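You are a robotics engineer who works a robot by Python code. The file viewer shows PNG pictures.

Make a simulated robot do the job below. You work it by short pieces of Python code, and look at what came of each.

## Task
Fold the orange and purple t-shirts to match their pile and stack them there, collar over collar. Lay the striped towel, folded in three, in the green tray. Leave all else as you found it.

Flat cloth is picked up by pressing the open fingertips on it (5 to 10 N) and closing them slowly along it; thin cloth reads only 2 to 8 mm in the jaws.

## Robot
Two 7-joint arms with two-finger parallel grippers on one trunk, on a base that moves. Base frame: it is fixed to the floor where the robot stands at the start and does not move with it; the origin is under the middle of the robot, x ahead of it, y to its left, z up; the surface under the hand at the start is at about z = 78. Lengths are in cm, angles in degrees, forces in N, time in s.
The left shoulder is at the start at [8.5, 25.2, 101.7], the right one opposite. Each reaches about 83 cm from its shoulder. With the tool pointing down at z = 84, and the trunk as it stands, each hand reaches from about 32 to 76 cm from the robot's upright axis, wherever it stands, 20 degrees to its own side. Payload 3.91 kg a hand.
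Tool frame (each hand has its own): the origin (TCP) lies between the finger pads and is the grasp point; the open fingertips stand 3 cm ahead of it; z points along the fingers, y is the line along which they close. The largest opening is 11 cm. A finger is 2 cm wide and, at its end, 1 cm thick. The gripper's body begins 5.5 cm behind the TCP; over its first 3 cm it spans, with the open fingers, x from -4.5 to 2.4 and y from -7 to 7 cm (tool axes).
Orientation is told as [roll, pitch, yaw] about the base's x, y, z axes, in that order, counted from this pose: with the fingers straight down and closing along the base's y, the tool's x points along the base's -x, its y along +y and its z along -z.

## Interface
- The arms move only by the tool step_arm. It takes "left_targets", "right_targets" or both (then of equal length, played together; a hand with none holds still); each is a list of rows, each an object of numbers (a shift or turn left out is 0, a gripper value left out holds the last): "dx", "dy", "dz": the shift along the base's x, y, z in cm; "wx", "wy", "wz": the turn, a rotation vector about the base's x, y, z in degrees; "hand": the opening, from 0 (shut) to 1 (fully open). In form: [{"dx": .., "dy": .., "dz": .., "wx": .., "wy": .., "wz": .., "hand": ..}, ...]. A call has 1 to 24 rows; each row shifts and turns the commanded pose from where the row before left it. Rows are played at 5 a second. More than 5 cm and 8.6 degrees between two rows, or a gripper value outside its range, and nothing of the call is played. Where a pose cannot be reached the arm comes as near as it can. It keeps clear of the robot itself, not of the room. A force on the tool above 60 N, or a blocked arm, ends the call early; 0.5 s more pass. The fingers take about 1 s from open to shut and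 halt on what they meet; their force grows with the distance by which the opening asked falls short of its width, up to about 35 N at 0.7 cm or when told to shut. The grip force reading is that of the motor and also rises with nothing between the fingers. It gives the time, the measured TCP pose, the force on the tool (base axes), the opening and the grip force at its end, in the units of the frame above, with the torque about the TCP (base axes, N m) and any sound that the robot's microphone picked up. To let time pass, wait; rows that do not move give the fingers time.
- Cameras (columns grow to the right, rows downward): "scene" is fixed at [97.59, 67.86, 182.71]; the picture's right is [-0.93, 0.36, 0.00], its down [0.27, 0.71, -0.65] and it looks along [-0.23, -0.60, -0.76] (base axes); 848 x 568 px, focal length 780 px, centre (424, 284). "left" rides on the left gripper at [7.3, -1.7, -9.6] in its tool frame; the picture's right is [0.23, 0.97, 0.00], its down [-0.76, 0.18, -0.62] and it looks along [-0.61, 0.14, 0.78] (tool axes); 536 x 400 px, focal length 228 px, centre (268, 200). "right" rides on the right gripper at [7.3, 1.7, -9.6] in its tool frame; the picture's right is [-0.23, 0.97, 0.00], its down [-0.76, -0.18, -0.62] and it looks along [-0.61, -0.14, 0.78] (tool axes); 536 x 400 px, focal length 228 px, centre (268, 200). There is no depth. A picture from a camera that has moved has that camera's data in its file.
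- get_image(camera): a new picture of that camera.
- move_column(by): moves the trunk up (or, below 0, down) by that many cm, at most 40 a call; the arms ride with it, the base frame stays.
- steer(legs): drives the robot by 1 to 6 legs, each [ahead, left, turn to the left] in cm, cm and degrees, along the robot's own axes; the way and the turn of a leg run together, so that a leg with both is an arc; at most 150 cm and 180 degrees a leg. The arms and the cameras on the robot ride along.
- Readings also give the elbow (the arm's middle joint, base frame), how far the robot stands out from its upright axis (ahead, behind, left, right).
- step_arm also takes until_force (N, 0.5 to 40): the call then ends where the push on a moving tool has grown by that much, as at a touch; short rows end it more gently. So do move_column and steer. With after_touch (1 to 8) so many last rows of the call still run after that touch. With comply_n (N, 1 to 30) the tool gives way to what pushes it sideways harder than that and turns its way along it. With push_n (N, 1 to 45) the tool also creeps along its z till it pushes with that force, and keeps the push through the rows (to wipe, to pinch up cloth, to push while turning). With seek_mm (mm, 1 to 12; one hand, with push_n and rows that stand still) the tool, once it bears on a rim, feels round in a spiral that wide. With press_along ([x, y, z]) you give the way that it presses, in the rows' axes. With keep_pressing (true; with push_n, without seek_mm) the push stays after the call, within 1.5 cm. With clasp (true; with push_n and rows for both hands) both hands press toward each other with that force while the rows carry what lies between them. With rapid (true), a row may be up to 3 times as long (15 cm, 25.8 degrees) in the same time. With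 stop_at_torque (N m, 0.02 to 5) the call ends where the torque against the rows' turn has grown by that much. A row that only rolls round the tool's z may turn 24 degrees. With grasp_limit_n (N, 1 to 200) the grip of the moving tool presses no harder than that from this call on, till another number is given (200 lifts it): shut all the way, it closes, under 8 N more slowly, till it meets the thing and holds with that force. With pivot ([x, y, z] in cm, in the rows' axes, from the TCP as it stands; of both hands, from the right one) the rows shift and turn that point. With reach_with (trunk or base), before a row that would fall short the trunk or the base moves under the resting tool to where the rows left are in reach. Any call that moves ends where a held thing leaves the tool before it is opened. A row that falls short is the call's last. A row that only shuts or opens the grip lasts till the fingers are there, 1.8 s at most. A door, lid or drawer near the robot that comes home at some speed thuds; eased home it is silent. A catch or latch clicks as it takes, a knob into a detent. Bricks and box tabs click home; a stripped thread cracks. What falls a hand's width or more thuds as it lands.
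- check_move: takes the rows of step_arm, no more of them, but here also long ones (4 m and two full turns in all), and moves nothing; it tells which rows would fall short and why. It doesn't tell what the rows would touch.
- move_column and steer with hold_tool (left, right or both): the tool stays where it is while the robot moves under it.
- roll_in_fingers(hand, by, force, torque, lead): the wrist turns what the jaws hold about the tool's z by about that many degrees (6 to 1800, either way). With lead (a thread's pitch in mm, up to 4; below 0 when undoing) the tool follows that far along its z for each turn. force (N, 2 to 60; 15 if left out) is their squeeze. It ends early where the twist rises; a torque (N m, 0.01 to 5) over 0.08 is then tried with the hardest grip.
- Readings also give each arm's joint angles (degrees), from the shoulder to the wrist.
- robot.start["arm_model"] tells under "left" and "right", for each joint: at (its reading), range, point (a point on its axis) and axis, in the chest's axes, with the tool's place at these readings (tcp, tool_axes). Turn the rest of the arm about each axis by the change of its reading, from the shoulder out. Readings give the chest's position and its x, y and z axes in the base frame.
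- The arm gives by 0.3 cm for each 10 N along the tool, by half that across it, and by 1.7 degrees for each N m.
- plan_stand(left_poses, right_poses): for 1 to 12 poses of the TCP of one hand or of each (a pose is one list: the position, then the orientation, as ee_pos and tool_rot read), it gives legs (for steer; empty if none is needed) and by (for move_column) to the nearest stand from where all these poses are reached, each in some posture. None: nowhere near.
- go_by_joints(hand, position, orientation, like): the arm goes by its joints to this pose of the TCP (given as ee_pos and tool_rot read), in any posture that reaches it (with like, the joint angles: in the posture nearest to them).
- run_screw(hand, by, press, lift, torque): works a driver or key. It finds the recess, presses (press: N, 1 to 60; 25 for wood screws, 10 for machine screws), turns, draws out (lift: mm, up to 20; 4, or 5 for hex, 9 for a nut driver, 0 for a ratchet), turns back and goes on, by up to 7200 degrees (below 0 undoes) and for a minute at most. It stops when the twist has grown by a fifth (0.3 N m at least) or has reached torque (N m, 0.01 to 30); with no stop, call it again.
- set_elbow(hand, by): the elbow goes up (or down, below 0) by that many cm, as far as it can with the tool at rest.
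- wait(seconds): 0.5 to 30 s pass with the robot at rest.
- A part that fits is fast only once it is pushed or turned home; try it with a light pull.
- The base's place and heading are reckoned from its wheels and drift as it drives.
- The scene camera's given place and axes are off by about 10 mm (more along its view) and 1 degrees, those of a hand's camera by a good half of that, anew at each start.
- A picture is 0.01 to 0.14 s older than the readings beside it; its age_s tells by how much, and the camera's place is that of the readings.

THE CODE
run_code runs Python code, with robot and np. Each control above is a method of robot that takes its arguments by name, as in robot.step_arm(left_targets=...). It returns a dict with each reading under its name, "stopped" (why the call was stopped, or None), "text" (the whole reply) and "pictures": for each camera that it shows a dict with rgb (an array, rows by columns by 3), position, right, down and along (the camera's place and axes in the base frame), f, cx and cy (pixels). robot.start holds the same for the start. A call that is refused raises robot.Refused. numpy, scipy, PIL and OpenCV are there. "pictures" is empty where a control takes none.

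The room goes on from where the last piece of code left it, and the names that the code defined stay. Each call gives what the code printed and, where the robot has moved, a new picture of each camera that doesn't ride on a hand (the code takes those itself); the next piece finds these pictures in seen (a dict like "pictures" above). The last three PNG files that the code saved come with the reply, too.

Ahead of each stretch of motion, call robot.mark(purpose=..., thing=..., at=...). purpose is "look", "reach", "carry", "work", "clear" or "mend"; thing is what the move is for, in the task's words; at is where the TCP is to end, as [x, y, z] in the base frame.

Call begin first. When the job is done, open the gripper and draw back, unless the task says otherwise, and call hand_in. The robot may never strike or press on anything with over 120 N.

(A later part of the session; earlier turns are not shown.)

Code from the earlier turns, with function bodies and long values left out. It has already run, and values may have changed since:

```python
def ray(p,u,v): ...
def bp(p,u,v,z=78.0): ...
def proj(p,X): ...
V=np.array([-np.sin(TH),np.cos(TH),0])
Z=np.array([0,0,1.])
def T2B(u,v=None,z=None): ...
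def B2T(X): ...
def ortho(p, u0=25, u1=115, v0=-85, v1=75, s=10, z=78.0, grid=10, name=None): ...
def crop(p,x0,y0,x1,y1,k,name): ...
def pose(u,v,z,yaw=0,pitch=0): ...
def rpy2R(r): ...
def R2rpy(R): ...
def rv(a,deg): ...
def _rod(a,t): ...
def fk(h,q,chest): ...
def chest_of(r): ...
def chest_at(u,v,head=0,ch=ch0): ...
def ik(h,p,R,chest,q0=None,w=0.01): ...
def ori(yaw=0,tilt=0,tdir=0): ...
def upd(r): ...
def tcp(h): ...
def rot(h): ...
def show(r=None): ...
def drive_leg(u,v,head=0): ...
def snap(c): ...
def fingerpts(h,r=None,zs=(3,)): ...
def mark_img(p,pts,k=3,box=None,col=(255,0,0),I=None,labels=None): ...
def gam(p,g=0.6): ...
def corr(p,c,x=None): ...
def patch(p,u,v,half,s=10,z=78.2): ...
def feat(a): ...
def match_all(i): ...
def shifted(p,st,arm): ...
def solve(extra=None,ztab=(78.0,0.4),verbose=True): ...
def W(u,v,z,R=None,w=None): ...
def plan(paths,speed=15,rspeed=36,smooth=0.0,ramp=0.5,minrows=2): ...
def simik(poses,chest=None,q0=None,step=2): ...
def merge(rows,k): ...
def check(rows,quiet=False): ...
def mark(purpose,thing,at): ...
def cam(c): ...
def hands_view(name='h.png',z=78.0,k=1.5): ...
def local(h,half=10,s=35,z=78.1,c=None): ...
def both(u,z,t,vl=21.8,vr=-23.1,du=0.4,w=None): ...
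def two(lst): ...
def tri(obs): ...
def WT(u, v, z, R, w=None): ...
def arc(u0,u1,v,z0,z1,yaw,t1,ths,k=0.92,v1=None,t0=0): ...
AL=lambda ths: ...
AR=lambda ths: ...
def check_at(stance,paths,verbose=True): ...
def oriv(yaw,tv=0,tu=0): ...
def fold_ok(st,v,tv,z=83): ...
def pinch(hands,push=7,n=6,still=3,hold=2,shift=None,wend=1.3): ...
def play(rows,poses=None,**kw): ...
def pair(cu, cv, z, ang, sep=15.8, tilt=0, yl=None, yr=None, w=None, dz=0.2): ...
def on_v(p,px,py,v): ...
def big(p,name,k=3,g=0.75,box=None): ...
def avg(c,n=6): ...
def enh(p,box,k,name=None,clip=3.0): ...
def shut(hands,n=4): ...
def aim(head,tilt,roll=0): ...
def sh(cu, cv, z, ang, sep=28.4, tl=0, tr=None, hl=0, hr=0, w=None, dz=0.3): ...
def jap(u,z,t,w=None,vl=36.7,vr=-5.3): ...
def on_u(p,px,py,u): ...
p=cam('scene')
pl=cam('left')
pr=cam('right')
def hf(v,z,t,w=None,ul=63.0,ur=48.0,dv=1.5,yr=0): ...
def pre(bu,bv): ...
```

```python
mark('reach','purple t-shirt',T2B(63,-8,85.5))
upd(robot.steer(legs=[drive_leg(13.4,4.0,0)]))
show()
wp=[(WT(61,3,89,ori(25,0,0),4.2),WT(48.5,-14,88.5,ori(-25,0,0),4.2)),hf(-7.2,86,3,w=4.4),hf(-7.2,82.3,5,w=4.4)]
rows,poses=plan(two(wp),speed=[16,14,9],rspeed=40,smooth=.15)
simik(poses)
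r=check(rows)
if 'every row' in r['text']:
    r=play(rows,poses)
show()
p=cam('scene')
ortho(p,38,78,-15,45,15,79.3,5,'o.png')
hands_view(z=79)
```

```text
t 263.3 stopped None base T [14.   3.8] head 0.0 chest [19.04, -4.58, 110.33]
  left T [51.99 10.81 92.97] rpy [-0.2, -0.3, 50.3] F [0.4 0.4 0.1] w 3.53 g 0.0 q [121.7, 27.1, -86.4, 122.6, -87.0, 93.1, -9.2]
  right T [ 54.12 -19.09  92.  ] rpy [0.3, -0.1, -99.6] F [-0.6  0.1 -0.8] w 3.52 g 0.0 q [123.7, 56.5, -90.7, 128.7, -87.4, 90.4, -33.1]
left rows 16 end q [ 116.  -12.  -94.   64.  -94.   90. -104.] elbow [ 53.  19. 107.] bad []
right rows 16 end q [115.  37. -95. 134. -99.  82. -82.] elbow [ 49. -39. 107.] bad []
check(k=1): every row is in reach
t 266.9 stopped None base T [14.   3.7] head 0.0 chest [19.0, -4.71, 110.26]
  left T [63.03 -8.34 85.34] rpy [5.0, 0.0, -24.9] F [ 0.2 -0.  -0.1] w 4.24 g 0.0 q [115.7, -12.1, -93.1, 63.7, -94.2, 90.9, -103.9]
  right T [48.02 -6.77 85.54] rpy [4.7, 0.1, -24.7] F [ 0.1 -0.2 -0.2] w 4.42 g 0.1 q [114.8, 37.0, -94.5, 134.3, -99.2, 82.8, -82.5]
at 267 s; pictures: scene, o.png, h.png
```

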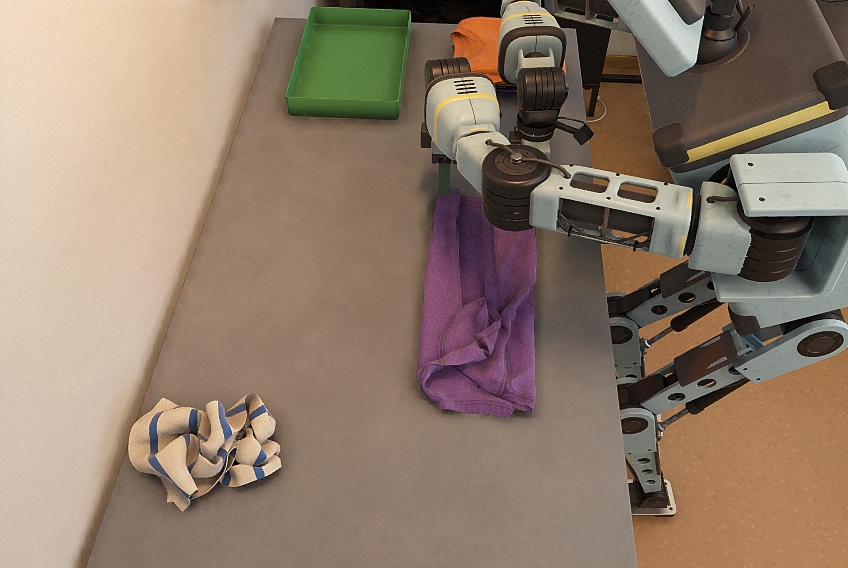

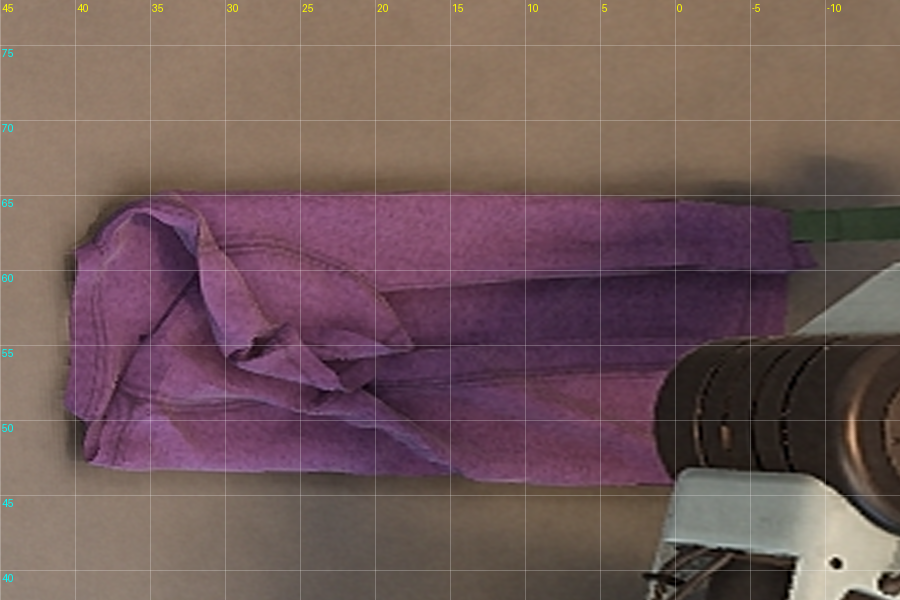

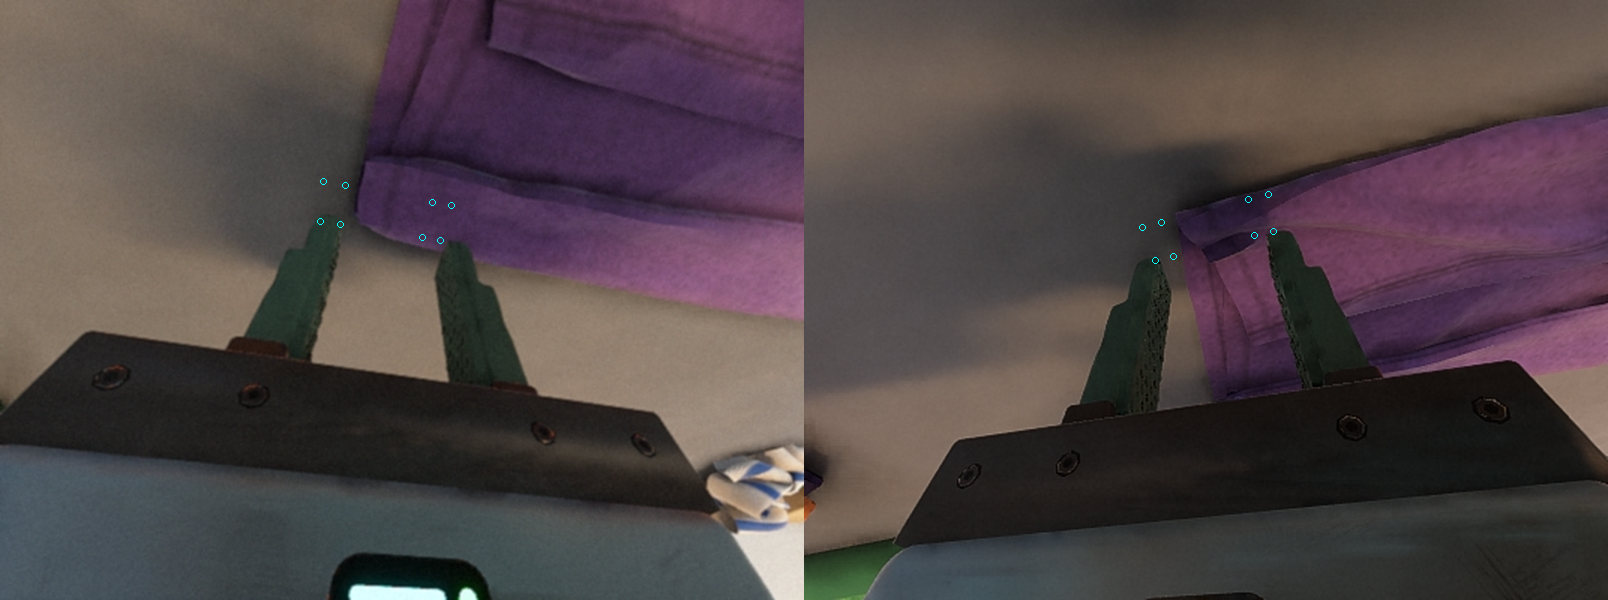

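```python
pl=cam('left'); pr=cam('right')
a=ortho(pl,55,69,-14,0,36,79.0,1,'ol.png')
b=ortho(pr,42,56,-14,0,36,79.1,1,'or.png')
```

```text
at 267 s; pictures: ol.png, or.png
```

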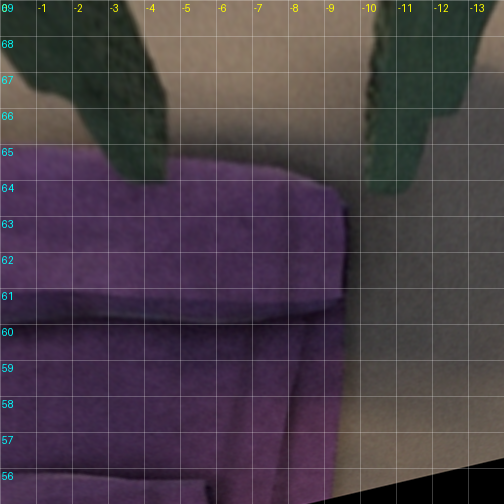

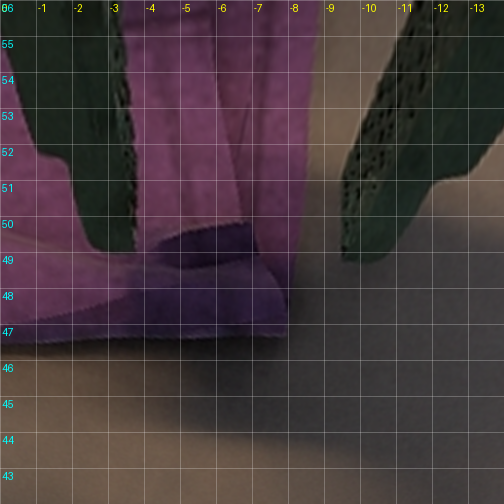

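```python
wp=[hf(-7.2,78.9,5,w=4.4,ul=62.7,ur=47.9)]
rows,poses=plan(two(wp),speed=7,ramp=.3)
r=check(rows)
if 'every row' in r['text']:
    r=play(rows,poses)
    r=pinch(['left','right'],push=8,n=7,still=4,hold=3,shift={'left':1.8*V,'right':1.8*V})
show()
hands_view(z=79)
```

```text
check(k=1): every row is in reach
t 271.1 stopped None base T [14.   3.7] head 0.0 chest [18.91, -4.7, 110.25]
  left T [62.65 -6.44 81.5 ] rpy [4.8, 0.1, -24.9] F [ 0.6 -1.4  8.6] w 0.37 g 35.1 q [112.4, -8.6, -95.7, 67.7, -96.5, 87.5, -102.9]
  right T [47.88 -4.87 81.7 ] rpy [5.4, -0.3, -25.1] F [-0.3 -1.8  8.5] w 0.4 g 35.1 q [109.6, 33.4, -97.3, 131.4, -106.6, 80.9, -80.6]
at 271 s; pictures: scene, h.png
```

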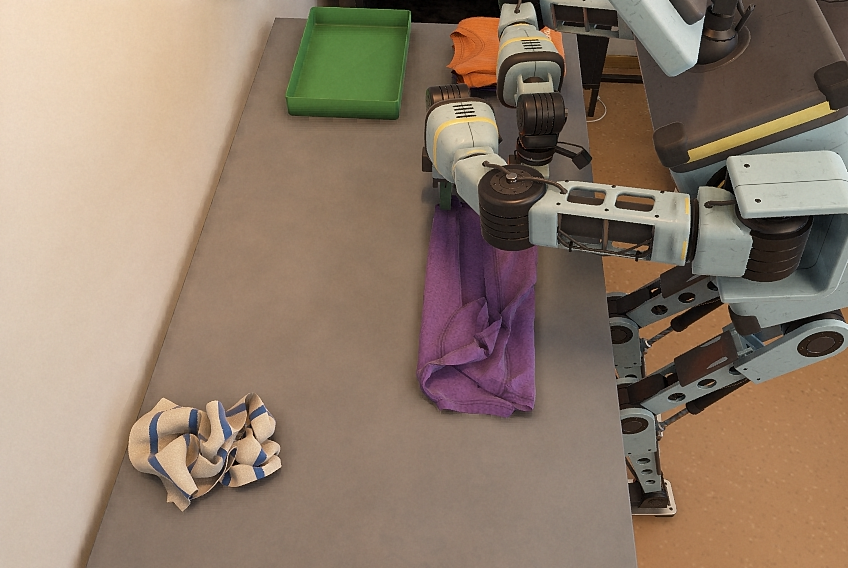

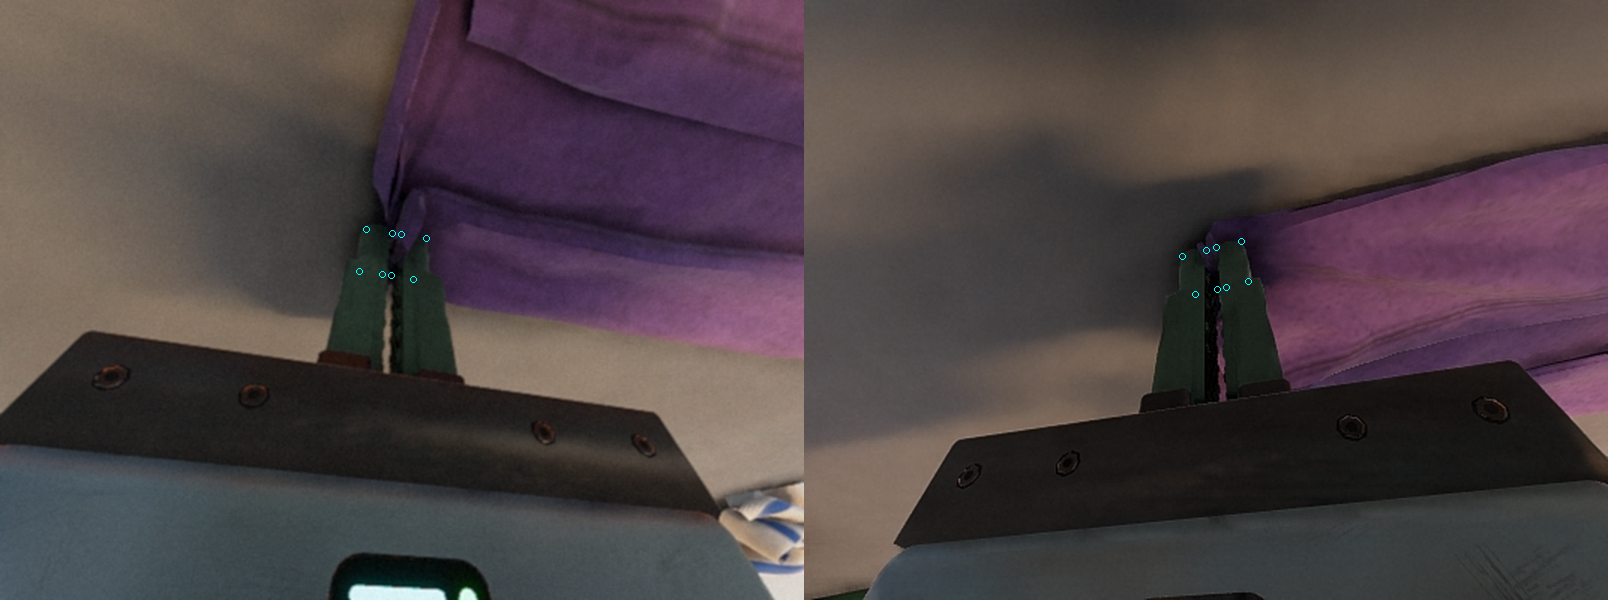

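```python
def hf(v,z,t,w=None,ul=62.7,ur=47.9,dv=1.5,yr=0):
    return WT(ul,v-dv/2,z,oriv(0,t),w),WT(ur,v+dv/2,z+.3,oriv(yr,t),w)
wp=[hf(-4.8,81.5,3),hf(-2.5,86,-3,dv=1.2),hf(2,90.8,-9,dv=.8)]
rows,poses=plan(two(wp),speed=11,smooth=.15)
r=check(rows)
if 'every row' in r['text']:
    mark('work','purple t-shirt',T2B(63,33,83.5))
    r=play(rows,poses)
show()
p=cam('scene')
enh(p,(390,120,600,330),4,'e.png')
hands_view(z=79)
```

```text
check(k=1): every row is in reach
t 273.4 stopped None base T [14.   3.7] head 0.0 chest [18.98, -4.66, 110.5]
  left T [62.75  2.22 93.39] rpy [-8.8, -0.2, -24.9] F [ 0.   0.  -0.2] w 0.36 g 34.9 q [118.8, 14.7, -83.8, 93.7, -89.4, 87.3, -101.1]
  right T [47.93  2.92 93.72] rpy [-8.9, 0.1, -24.8] F [ 0.  -0.3 -0.5] w 0.39 g 34.6 q [124.1, 10.2, -88.0, 117.1, -82.5, 99.1, -72.8]
at 274 s; pictures: scene, e.png, h.png
```

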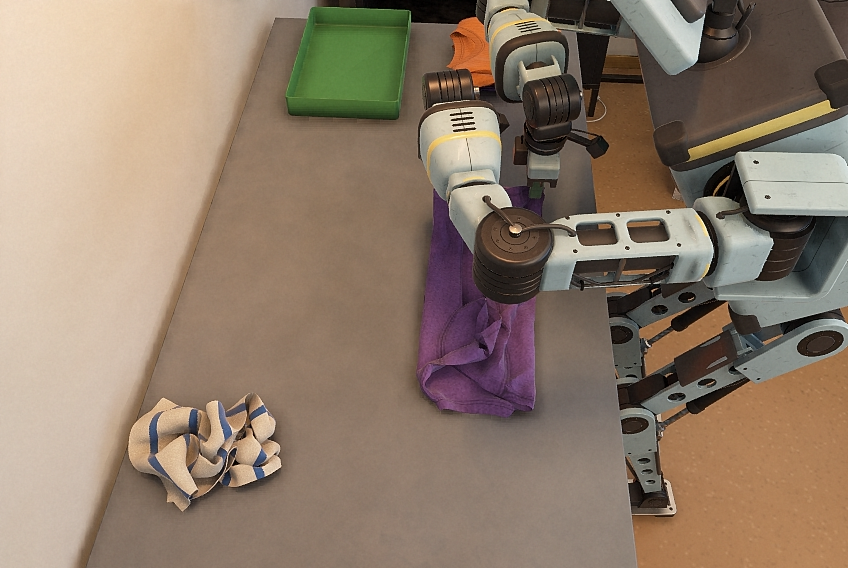

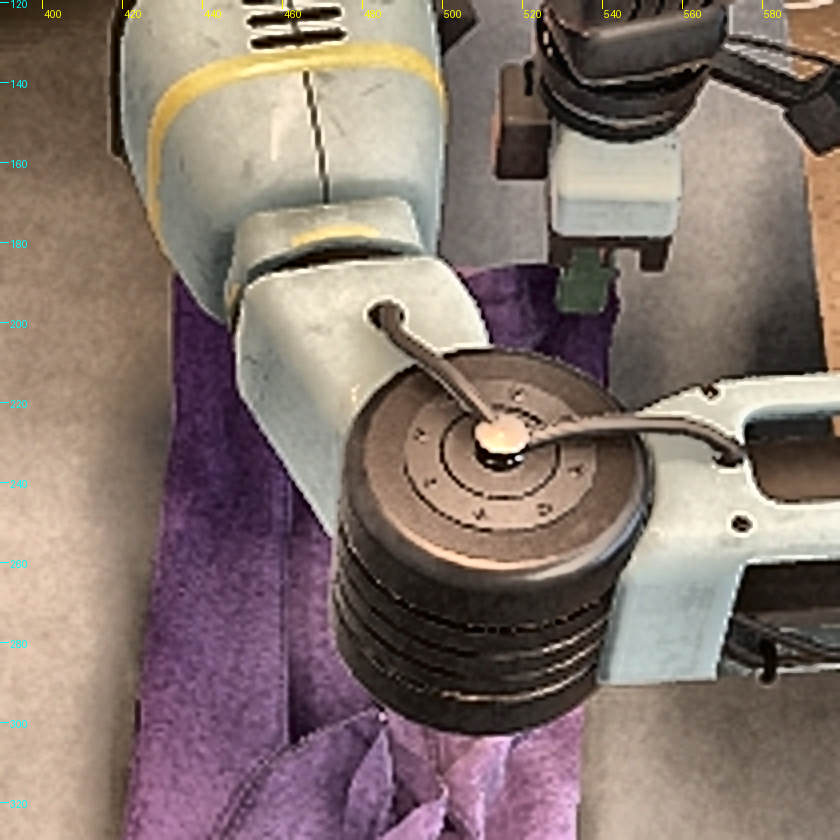

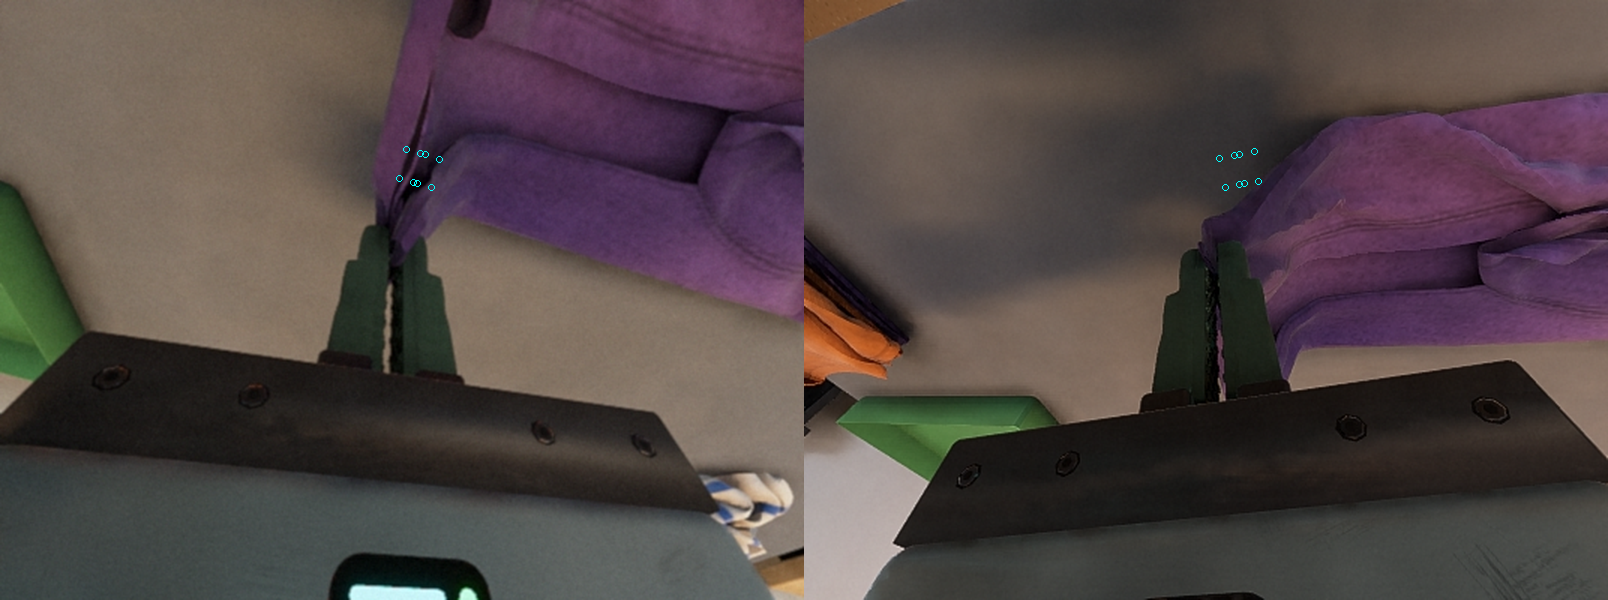

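```python
upd(robot.steer(legs=[drive_leg(13.8,29.5,0)]))
show()
vv=B2T(tcp('left'))[1]
wp=[hf(30.8,87,-17,dv=.4,ul=63.1,ur=48.3),hf(32.8,83.3,-25,dv=0,ul=63.3,ur=48.6),hf(33.5,81.4,-27,dv=0,ul=63.3,ur=48.7)]
rows,poses=plan(two(wp),speed=9,smooth=.1)
r=check(rows)
if 'every row' in r['text']:
    r=play(rows,poses)
show()
p=cam('scene')
ortho(p,38,78,-5,55,15,80.3,5,'o.png')
hands_view(z=80)
```

```text
t 276.5 stopped None base T [13.9 30. ] head -0.1 chest [29.56, 19.04, 110.49]
  left T [62.35 27.97 93.37] rpy [-8.7, -0.2, -25.1] F [-0.  -0.1 -0.1] w 0.36 g 35.2 q [118.8, 14.6, -83.8, 93.6, -89.5, 87.4, -101.1]
  right T [47.53 28.72 93.68] rpy [-8.9, 0.1, -25.1] F [-0.1  0.  -0.6] w 0.39 g 35.3 q [124.1, 10.3, -88.0, 117.2, -82.6, 99.1, -72.8]
check(k=1): every row is in reach
t 278.9 stopped None base T [13.9 30. ] head -0.1 chest [29.59, 19.13, 110.44]
  left T [63.3  34.91 84.05] rpy [-26.9, 0.0, -25.0] F [ 0.  -0.1  0.7] w 0.36 g 35.2 q [102.3, 33.5, -81.4, 102.0, -93.9, 66.9, -114.8]
  right T [48.72 34.98 84.38] rpy [-26.8, -0.1, -24.9] F [ 0.3 -0.3 -0.1] w 0.39 g 35.2 q [120.8, -11.4, -104.4, 92.1, -83.9, 101.5, -77.0]
at 279 s; pictures: scene, o.png, h.png
```

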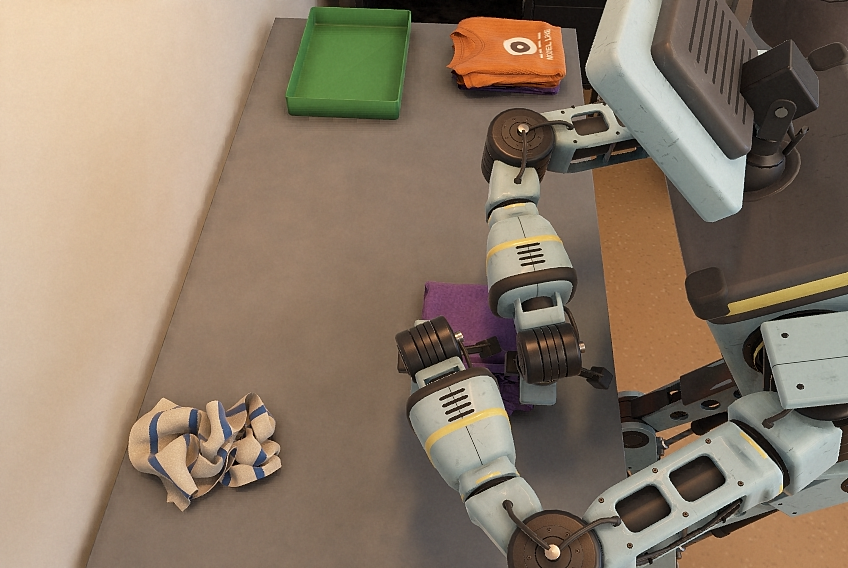

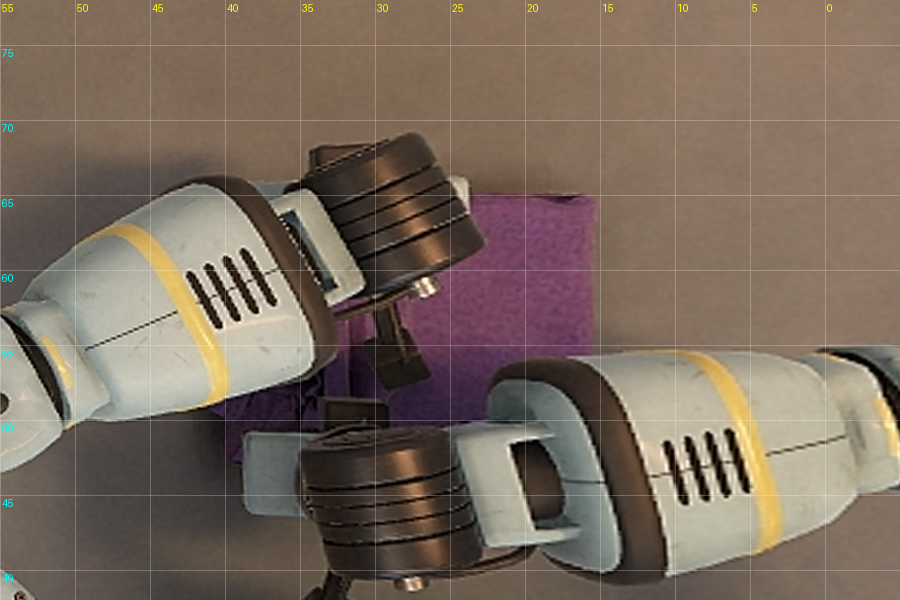

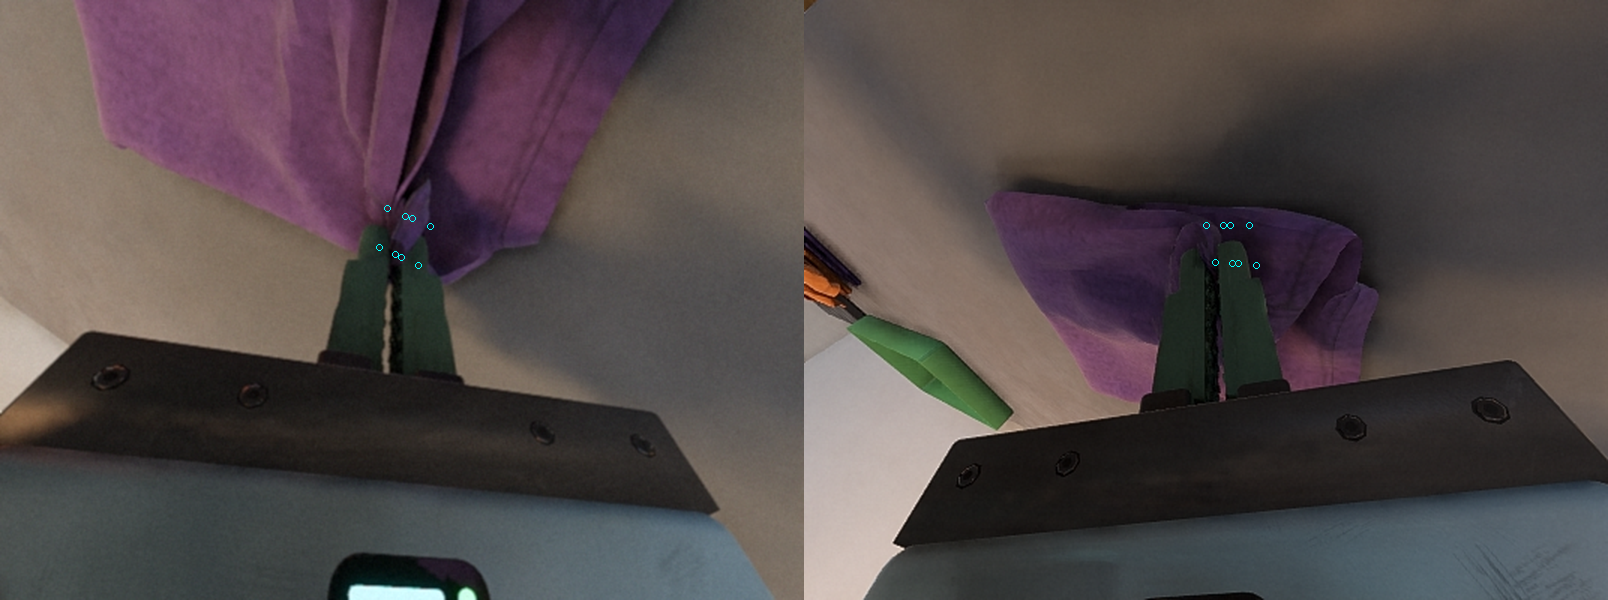

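```python
k=dict(dv=0,ul=63.3,ur=48.7)
wp=[hf(33.7,81.2,-25,w=0.0,**k),hf(34.5,81.1,-20,w=1.8,**k),hf(36.6,80.9,-9,w=2.2,**k),hf(38.6,82,-3,w=2.4,**k),hf(37.5,87.5,0,w=3.0,**k),hf(26,89,2,w=3.6,**k),
    (WT(63.6,18.5,86,oriv(0,4),3.8),WT(47.9,18.5,86.3,oriv(-15,4),3.8))]
rows,poses=plan(two(wp),speed=[5,3,6,8,14,18,14],smooth=.1)
simik(poses)
r=check(rows)
if 'every row' in r['text']:
    mark('clear','purple t-shirt',wp[-1][0][0])
    r=play(rows,poses)
show()
p=cam('scene')
ortho(p,38,78,-5,55,15,80.3,5,'o.png')
hands_view(z=80)
```

```text
left rows 15 end q [ 118.  -11.  -90.   64.  -93.   94. -105.] elbow [ 53.  46. 108.] bad []
right rows 15 end q [120.  38. -92. 135. -92.  84. -69.] elbow [ 48. -14. 109.] bad []
check(k=1): every row is in reach
t 282.3 stopped None base T [13.9 30. ] head -0.1 chest [29.6, 19.12, 110.39]
  left T [63.59 18.35 88.96] rpy [3.6, 0.1, -24.9] F [0.1 0.2 0.2] w 3.66 g 0.0 q [117.9, -10.1, -89.5, 64.6, -93.3, 93.4, -105.0]
  right T [47.86 18.2  89.25] rpy [3.8, 1.3, -40.0] F [-0.6 -0.4 -0.8] w 3.74 g 0.0 q [120.2, 38.6, -92.5, 134.9, -91.9, 84.2, -68.8]
at 282 s; pictures: scene, o.png, h.png
```

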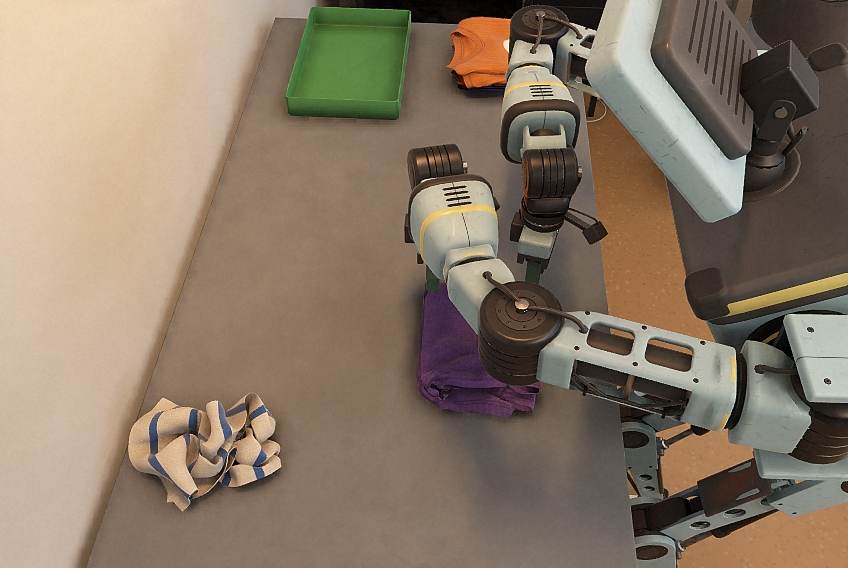

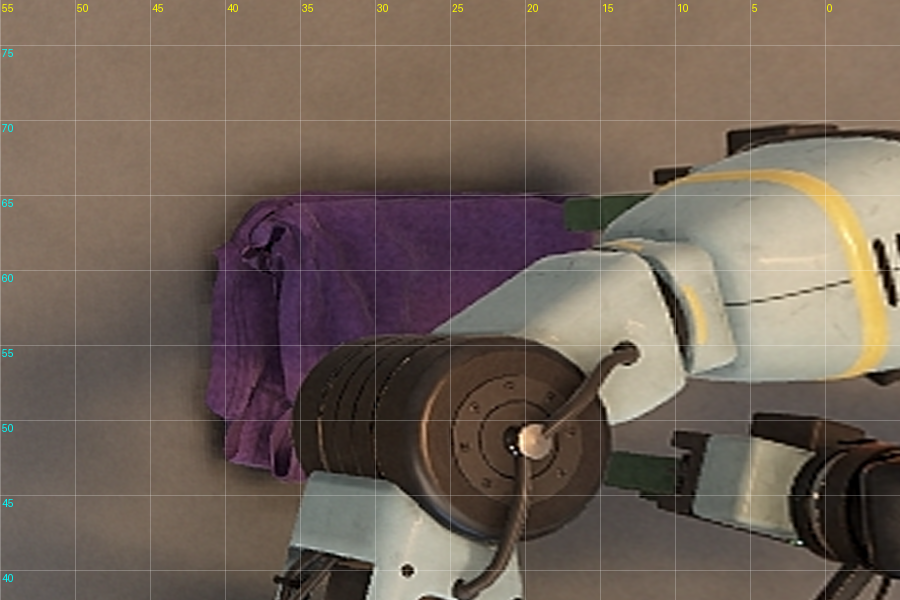

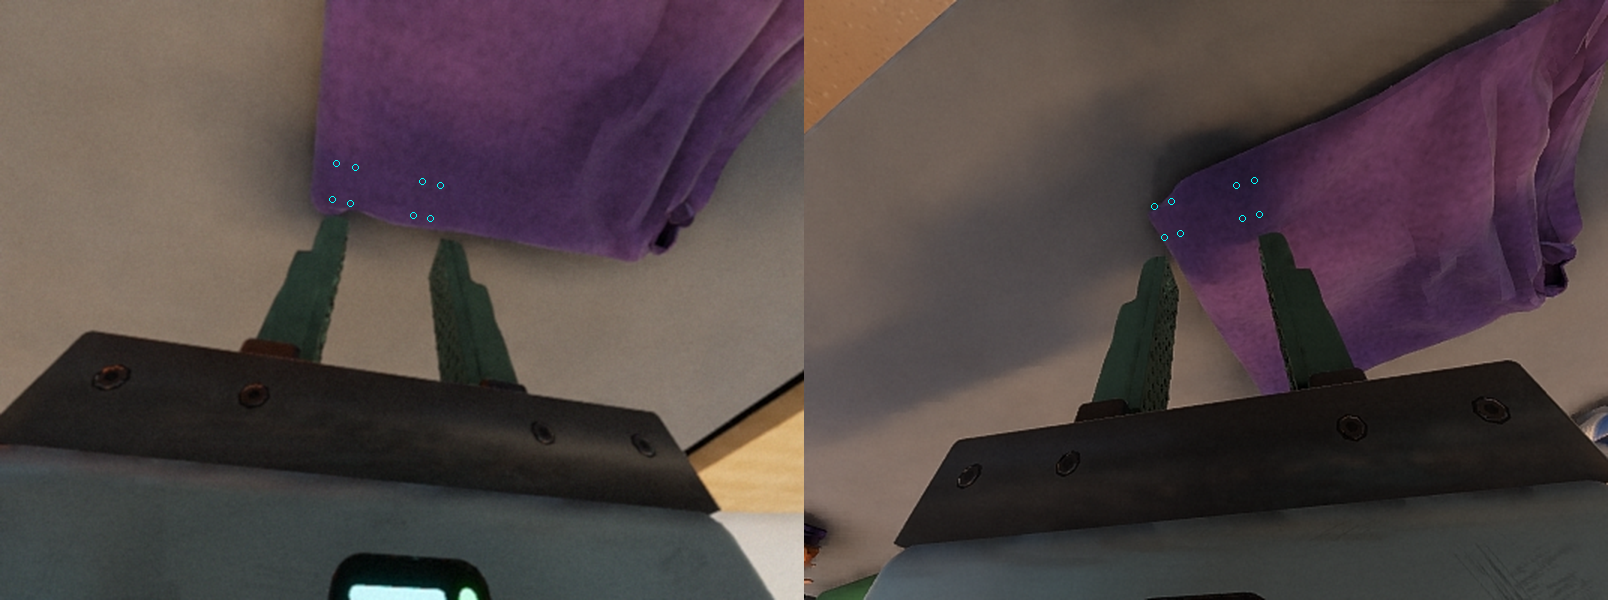

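```python
pl=cam('left'); pr=cam('right')
a=ortho(pl,52,70,10,42,26,79.7,1,'ol.png')
b=ortho(pr,42,66,10,42,26,79.7,1,'or.png')
enh(p,(405,330,555,430),6,'e.png')
```

```text
at 282 s; pictures: ol.png, or.png, e.png
```

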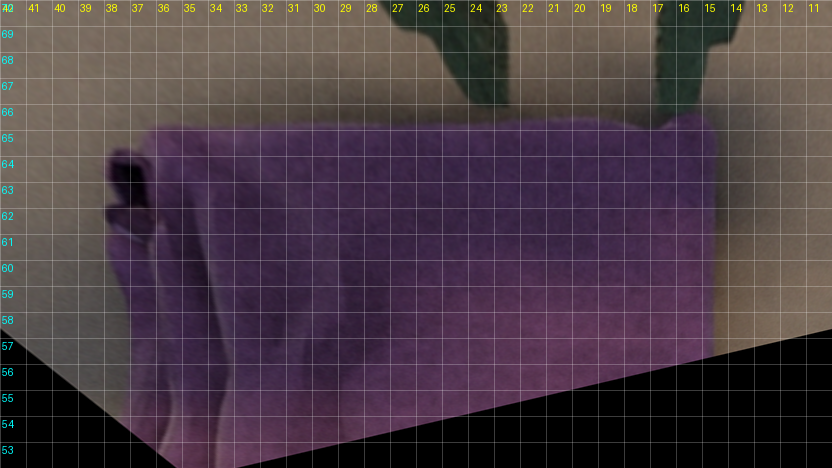

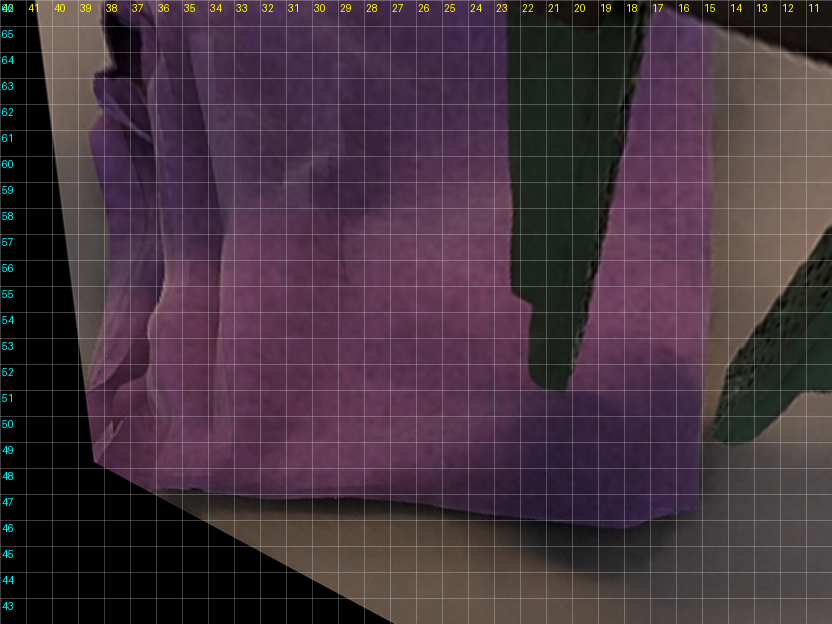

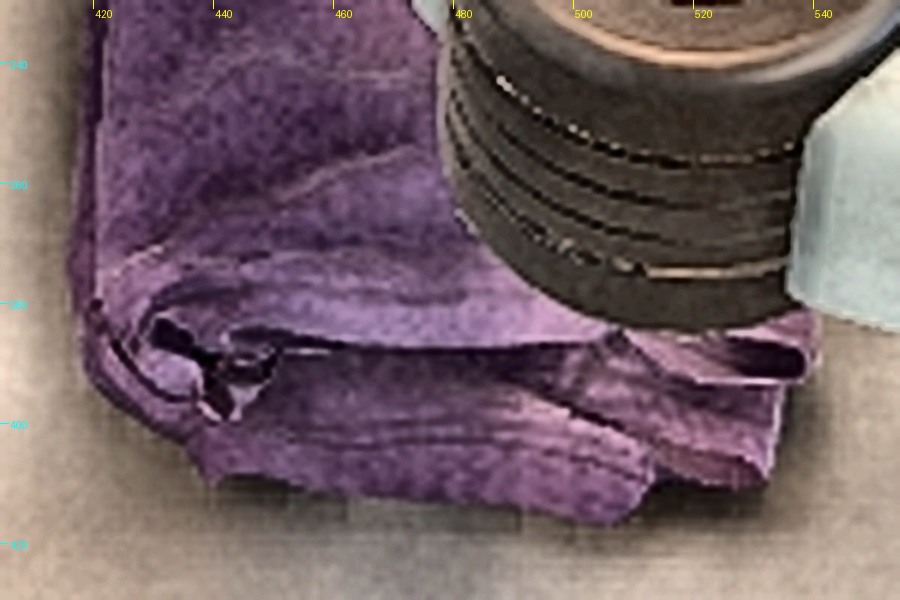

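```python
G=(WT(63.6,15.9,79.0,oriv(0,6),3.8),WT(47.9,16.4,79.3,oriv(-15,6),3.8))
G2=(WT(63.6,17.3,78.6,oriv(0,6),0),WT(47.9,17.8,78.9,oriv(-15,6),0))
lift=[pair(55.8,19,84,0),pair(55.8,24,92,0),pair(56.5,30,100,5),pair(59,34,106,20,tilt=5),pair(64,35,109.5,45,tilt=10,yr=28),pair(70,35,111,72,tilt=15,yr=52)]
check_at((13.9,30,-0.1),two([G,G2]+lift))
def layp(dz=2.6):
    return [pair(68,-51.4,106.5+dz,90,tilt=15,yr=58),pair(65,-51.4,103.7+dz,90,tilt=15,yr=61),pair(60,-51.4,100.8+dz,90,tilt=15,yr=69),pair(56,-51.4,97.3+dz,90,tilt=15,yr=74),pair(49,-51.4,91.5+dz,90,tilt=19,yr=75),pair(44.5,-51.4,86.3+dz,90,tilt=22,yr=75),pair(40.3,-51.4,83.7+dz-.4,90,tilt=24,yr=75)]
```

```text
(13.9, 30, -0.1) left hand would fall short: row 1 (row 1: the arm would meet the robot's body; short by 1.9 cm and 1.0 degrees; another posture of the arm reaches the last pose; with reach_with the robot looks for a place from which the rows are in reach)
at 282 s; pictures: scene
```

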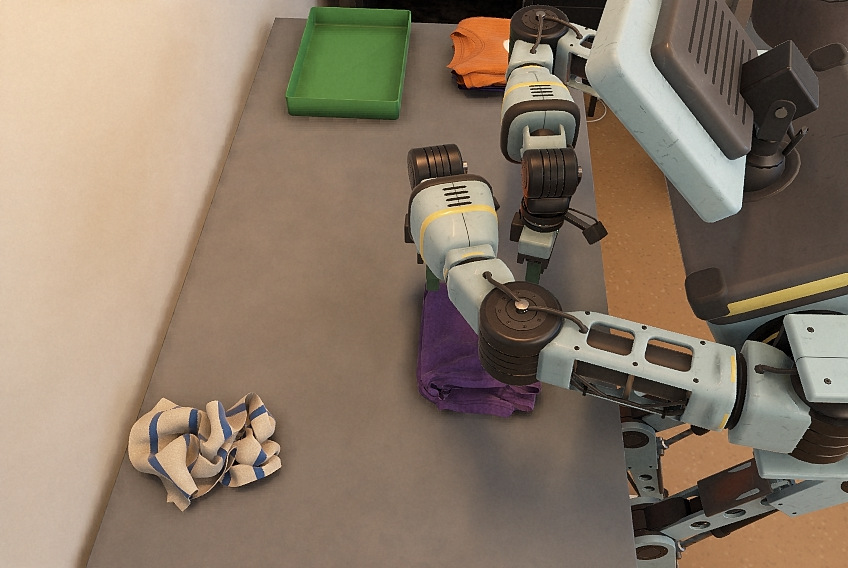

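```python
def carry_over(wps,s0,s1):
    Rz=rv(Z,s1[2]-s0[2]); a=T2B(s0[0],s0[1],0); b=T2B(s1[0],s1[1],0)
    return [tuple((Rz@(w[0]-a)+b,Rz@w[1],w[2]) for w in pr_) for pr_ in wps]
s0=(13.9,27,0); s1=(3,-62,18)
lift=[pair(55.8,19,84,0),pair(55.8,24,92,0),pair(56.5,29,100,5),pair(60,31,106,20,tilt=5),pair(68,26,109.5,45,tilt=10,yr=28),pair(77.5,18,111,72,tilt=15,yr=42)]
check_at(s0,two([G,G2]+lift))
cl=carry_over(lift,s0,s1)
print([B2T(w[0]+3*w[1][:,2]).round(1) for w in cl[-1]])
check_at(s1,two(cl[1:]+layp()))
```

```text
(13.9, 27, 0) left hand would fall short: row 8 (row 8: the arm would meet the robot's body; short by 1.1 cm and 3.0 degrees; the last pose is in reach with the trunk moved by 5.0 cm; with reach_with the robot looks for a place from which the rows are in reach)
[array([ 66.3, -43. , 111. ]), array([ 66.3, -58.8, 111.2])]
(3, -62, 18) left hand would fall short: row 5, 6 (row 5: the arm would meet the robot's body; short by 1.1 cm and 3.0 degrees; another posture of the arm reaches the last pose; with reach_with the robot looks for a place from which the rows are in reach) | right hand would fall short: row 6 (row 6: joint 7 at its end (1 is at the shoulder); short by 2.2 cm and 4.0 degrees; another posture of the arm reaches the last pose; with rea
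at 282 s; pictures: scene
```

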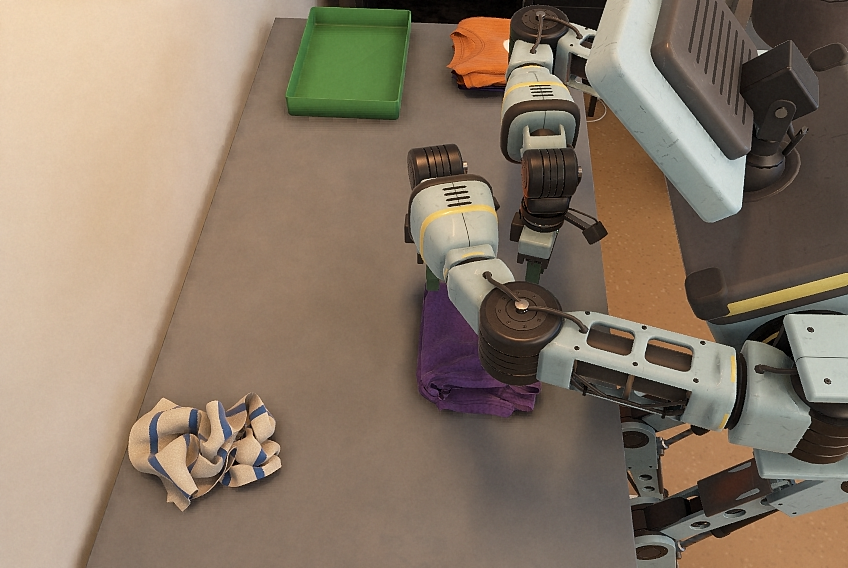

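```python
def layp(dz=2.6,y0=55,t0=18,cv=-51.4):
    return [pair(68,cv,106.5+dz,90,tilt=t0,yr=y0),pair(65,cv,103.7+dz,90,tilt=t0,yr=y0+4),pair(60,cv,100.8+dz,90,tilt=17,yr=y0+12),pair(56,cv,97.3+dz,90,tilt=17,yr=72),pair(49,cv,91.5+dz,90,tilt=19,yr=75),pair(44.5,cv,86.3+dz,90,tilt=22,yr=75),pair(40.3,cv,83.7+dz-.4,90,tilt=24,yr=75)]
res=[]
for s1 in [(3,-62,18),(3,-63,16),(3,-64,18),(4,-62,15),(3,-61,13)]:
    for y0,t0 in [(54,15),(54,22),(50,22)]:
        lp=layp(2.6,y0,t0)
        last=carry_over([lp[0]],s1,s0)[0]
        cl=carry_over(lift[1:-1],s0,s1)
        ok=check_at(s1,two(cl+lp),verbose=False)
        res.append((s1,y0,t0,ok))
print(res)
```

```text
[((3, -62, 18), 54, 15, False), ((3, -62, 18), 54, 22, True), ((3, -62, 18), 50, 22, True), ((3, -63, 16), 54, 15, True), ((3, -63, 16), 54, 22, True), ((3, -63, 16), 50, 22, True), ((3, -64, 18), 54, 15, False), ((3, -64, 18), 54, 22, True), ((3, -64, 18), 50, 22, True), ((4, -62, 15), 54, 15, True), ((4, -62, 15), 54, 22, True), ((4, -62, 15), 50, 22, True), ((3, -61, 13), 54, 15, False), ((3, -61, 13), 54, 22, True), ((3, -61, 13), 50, 22, True)]
at 282 s; pictures: scene
```

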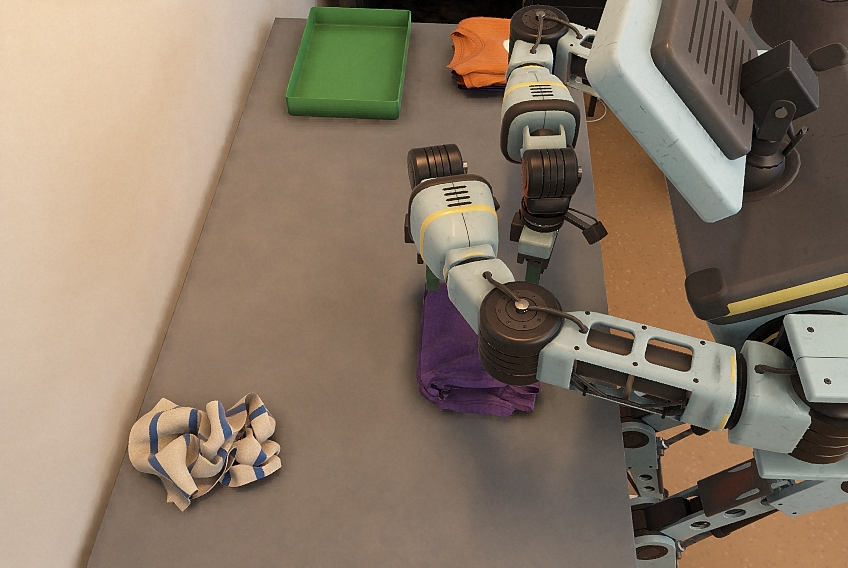

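```python
mark('reach','purple t-shirt',G[0][0])
upd(robot.steer(legs=[drive_leg(13.9,27.0,0)]))
show()
wp=[(WT(63.6,15.9,82.5,oriv(0,6),3.8),WT(47.9,16.4,82.8,oriv(-15,6),3.8))]
rows,poses=plan(two(wp),speed=8,ramp=.3)
r=check(rows)
if 'every row' in r['text']:
    r=play(rows,poses)
show()
hands_view(z=79)
pl=cam('left'); pr=cam('right')
a=ortho(pl,56,70,10,24,36,79.5,1,'ol.png')
b=ortho(pr,42,56,10,24,36,79.5,1,'or.png')
```

```text
t 283.6 stopped None base T [13.3 26.8] head 0.0 chest [28.28, 16.36, 110.41]
  left T [63.65 15.43 88.98] rpy [4.0, 0.1, -24.8] F [ 0.5 -0.3  0. ] w 3.66 g 0.0 q [118.0, -10.4, -89.6, 64.3, -93.3, 93.7, -105.1]
  right T [47.88 15.25 89.29] rpy [3.7, 1.3, -39.8] F [-0.6 -0.3 -0.9] w 3.74 g 0.1 q [120.2, 38.5, -92.5, 134.9, -91.9, 84.3, -68.8]
check(k=1): every row is in reach
t 284.8 stopped None base T [13.3 26.8] head 0.0 chest [28.29, 16.39, 110.41]
  left T [63.59 15.61 85.53] rpy [5.8, -0.2, -24.8] F [ 0.3 -0.1  0.2] w 3.66 g 0.2 q [115.3, -11.4, -92.5, 62.8, -95.4, 92.0, -105.3]
  right T [47.88 16.18 85.73] rpy [5.6, 1.4, -39.8] F [-0.8 -0.7  0. ] w 3.74 g 0.0 q [115.5, 37.8, -95.3, 134.1, -99.1, 81.1, -68.4]
at 285 s; pictures: scene, h.png, ol.png, or.png
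```

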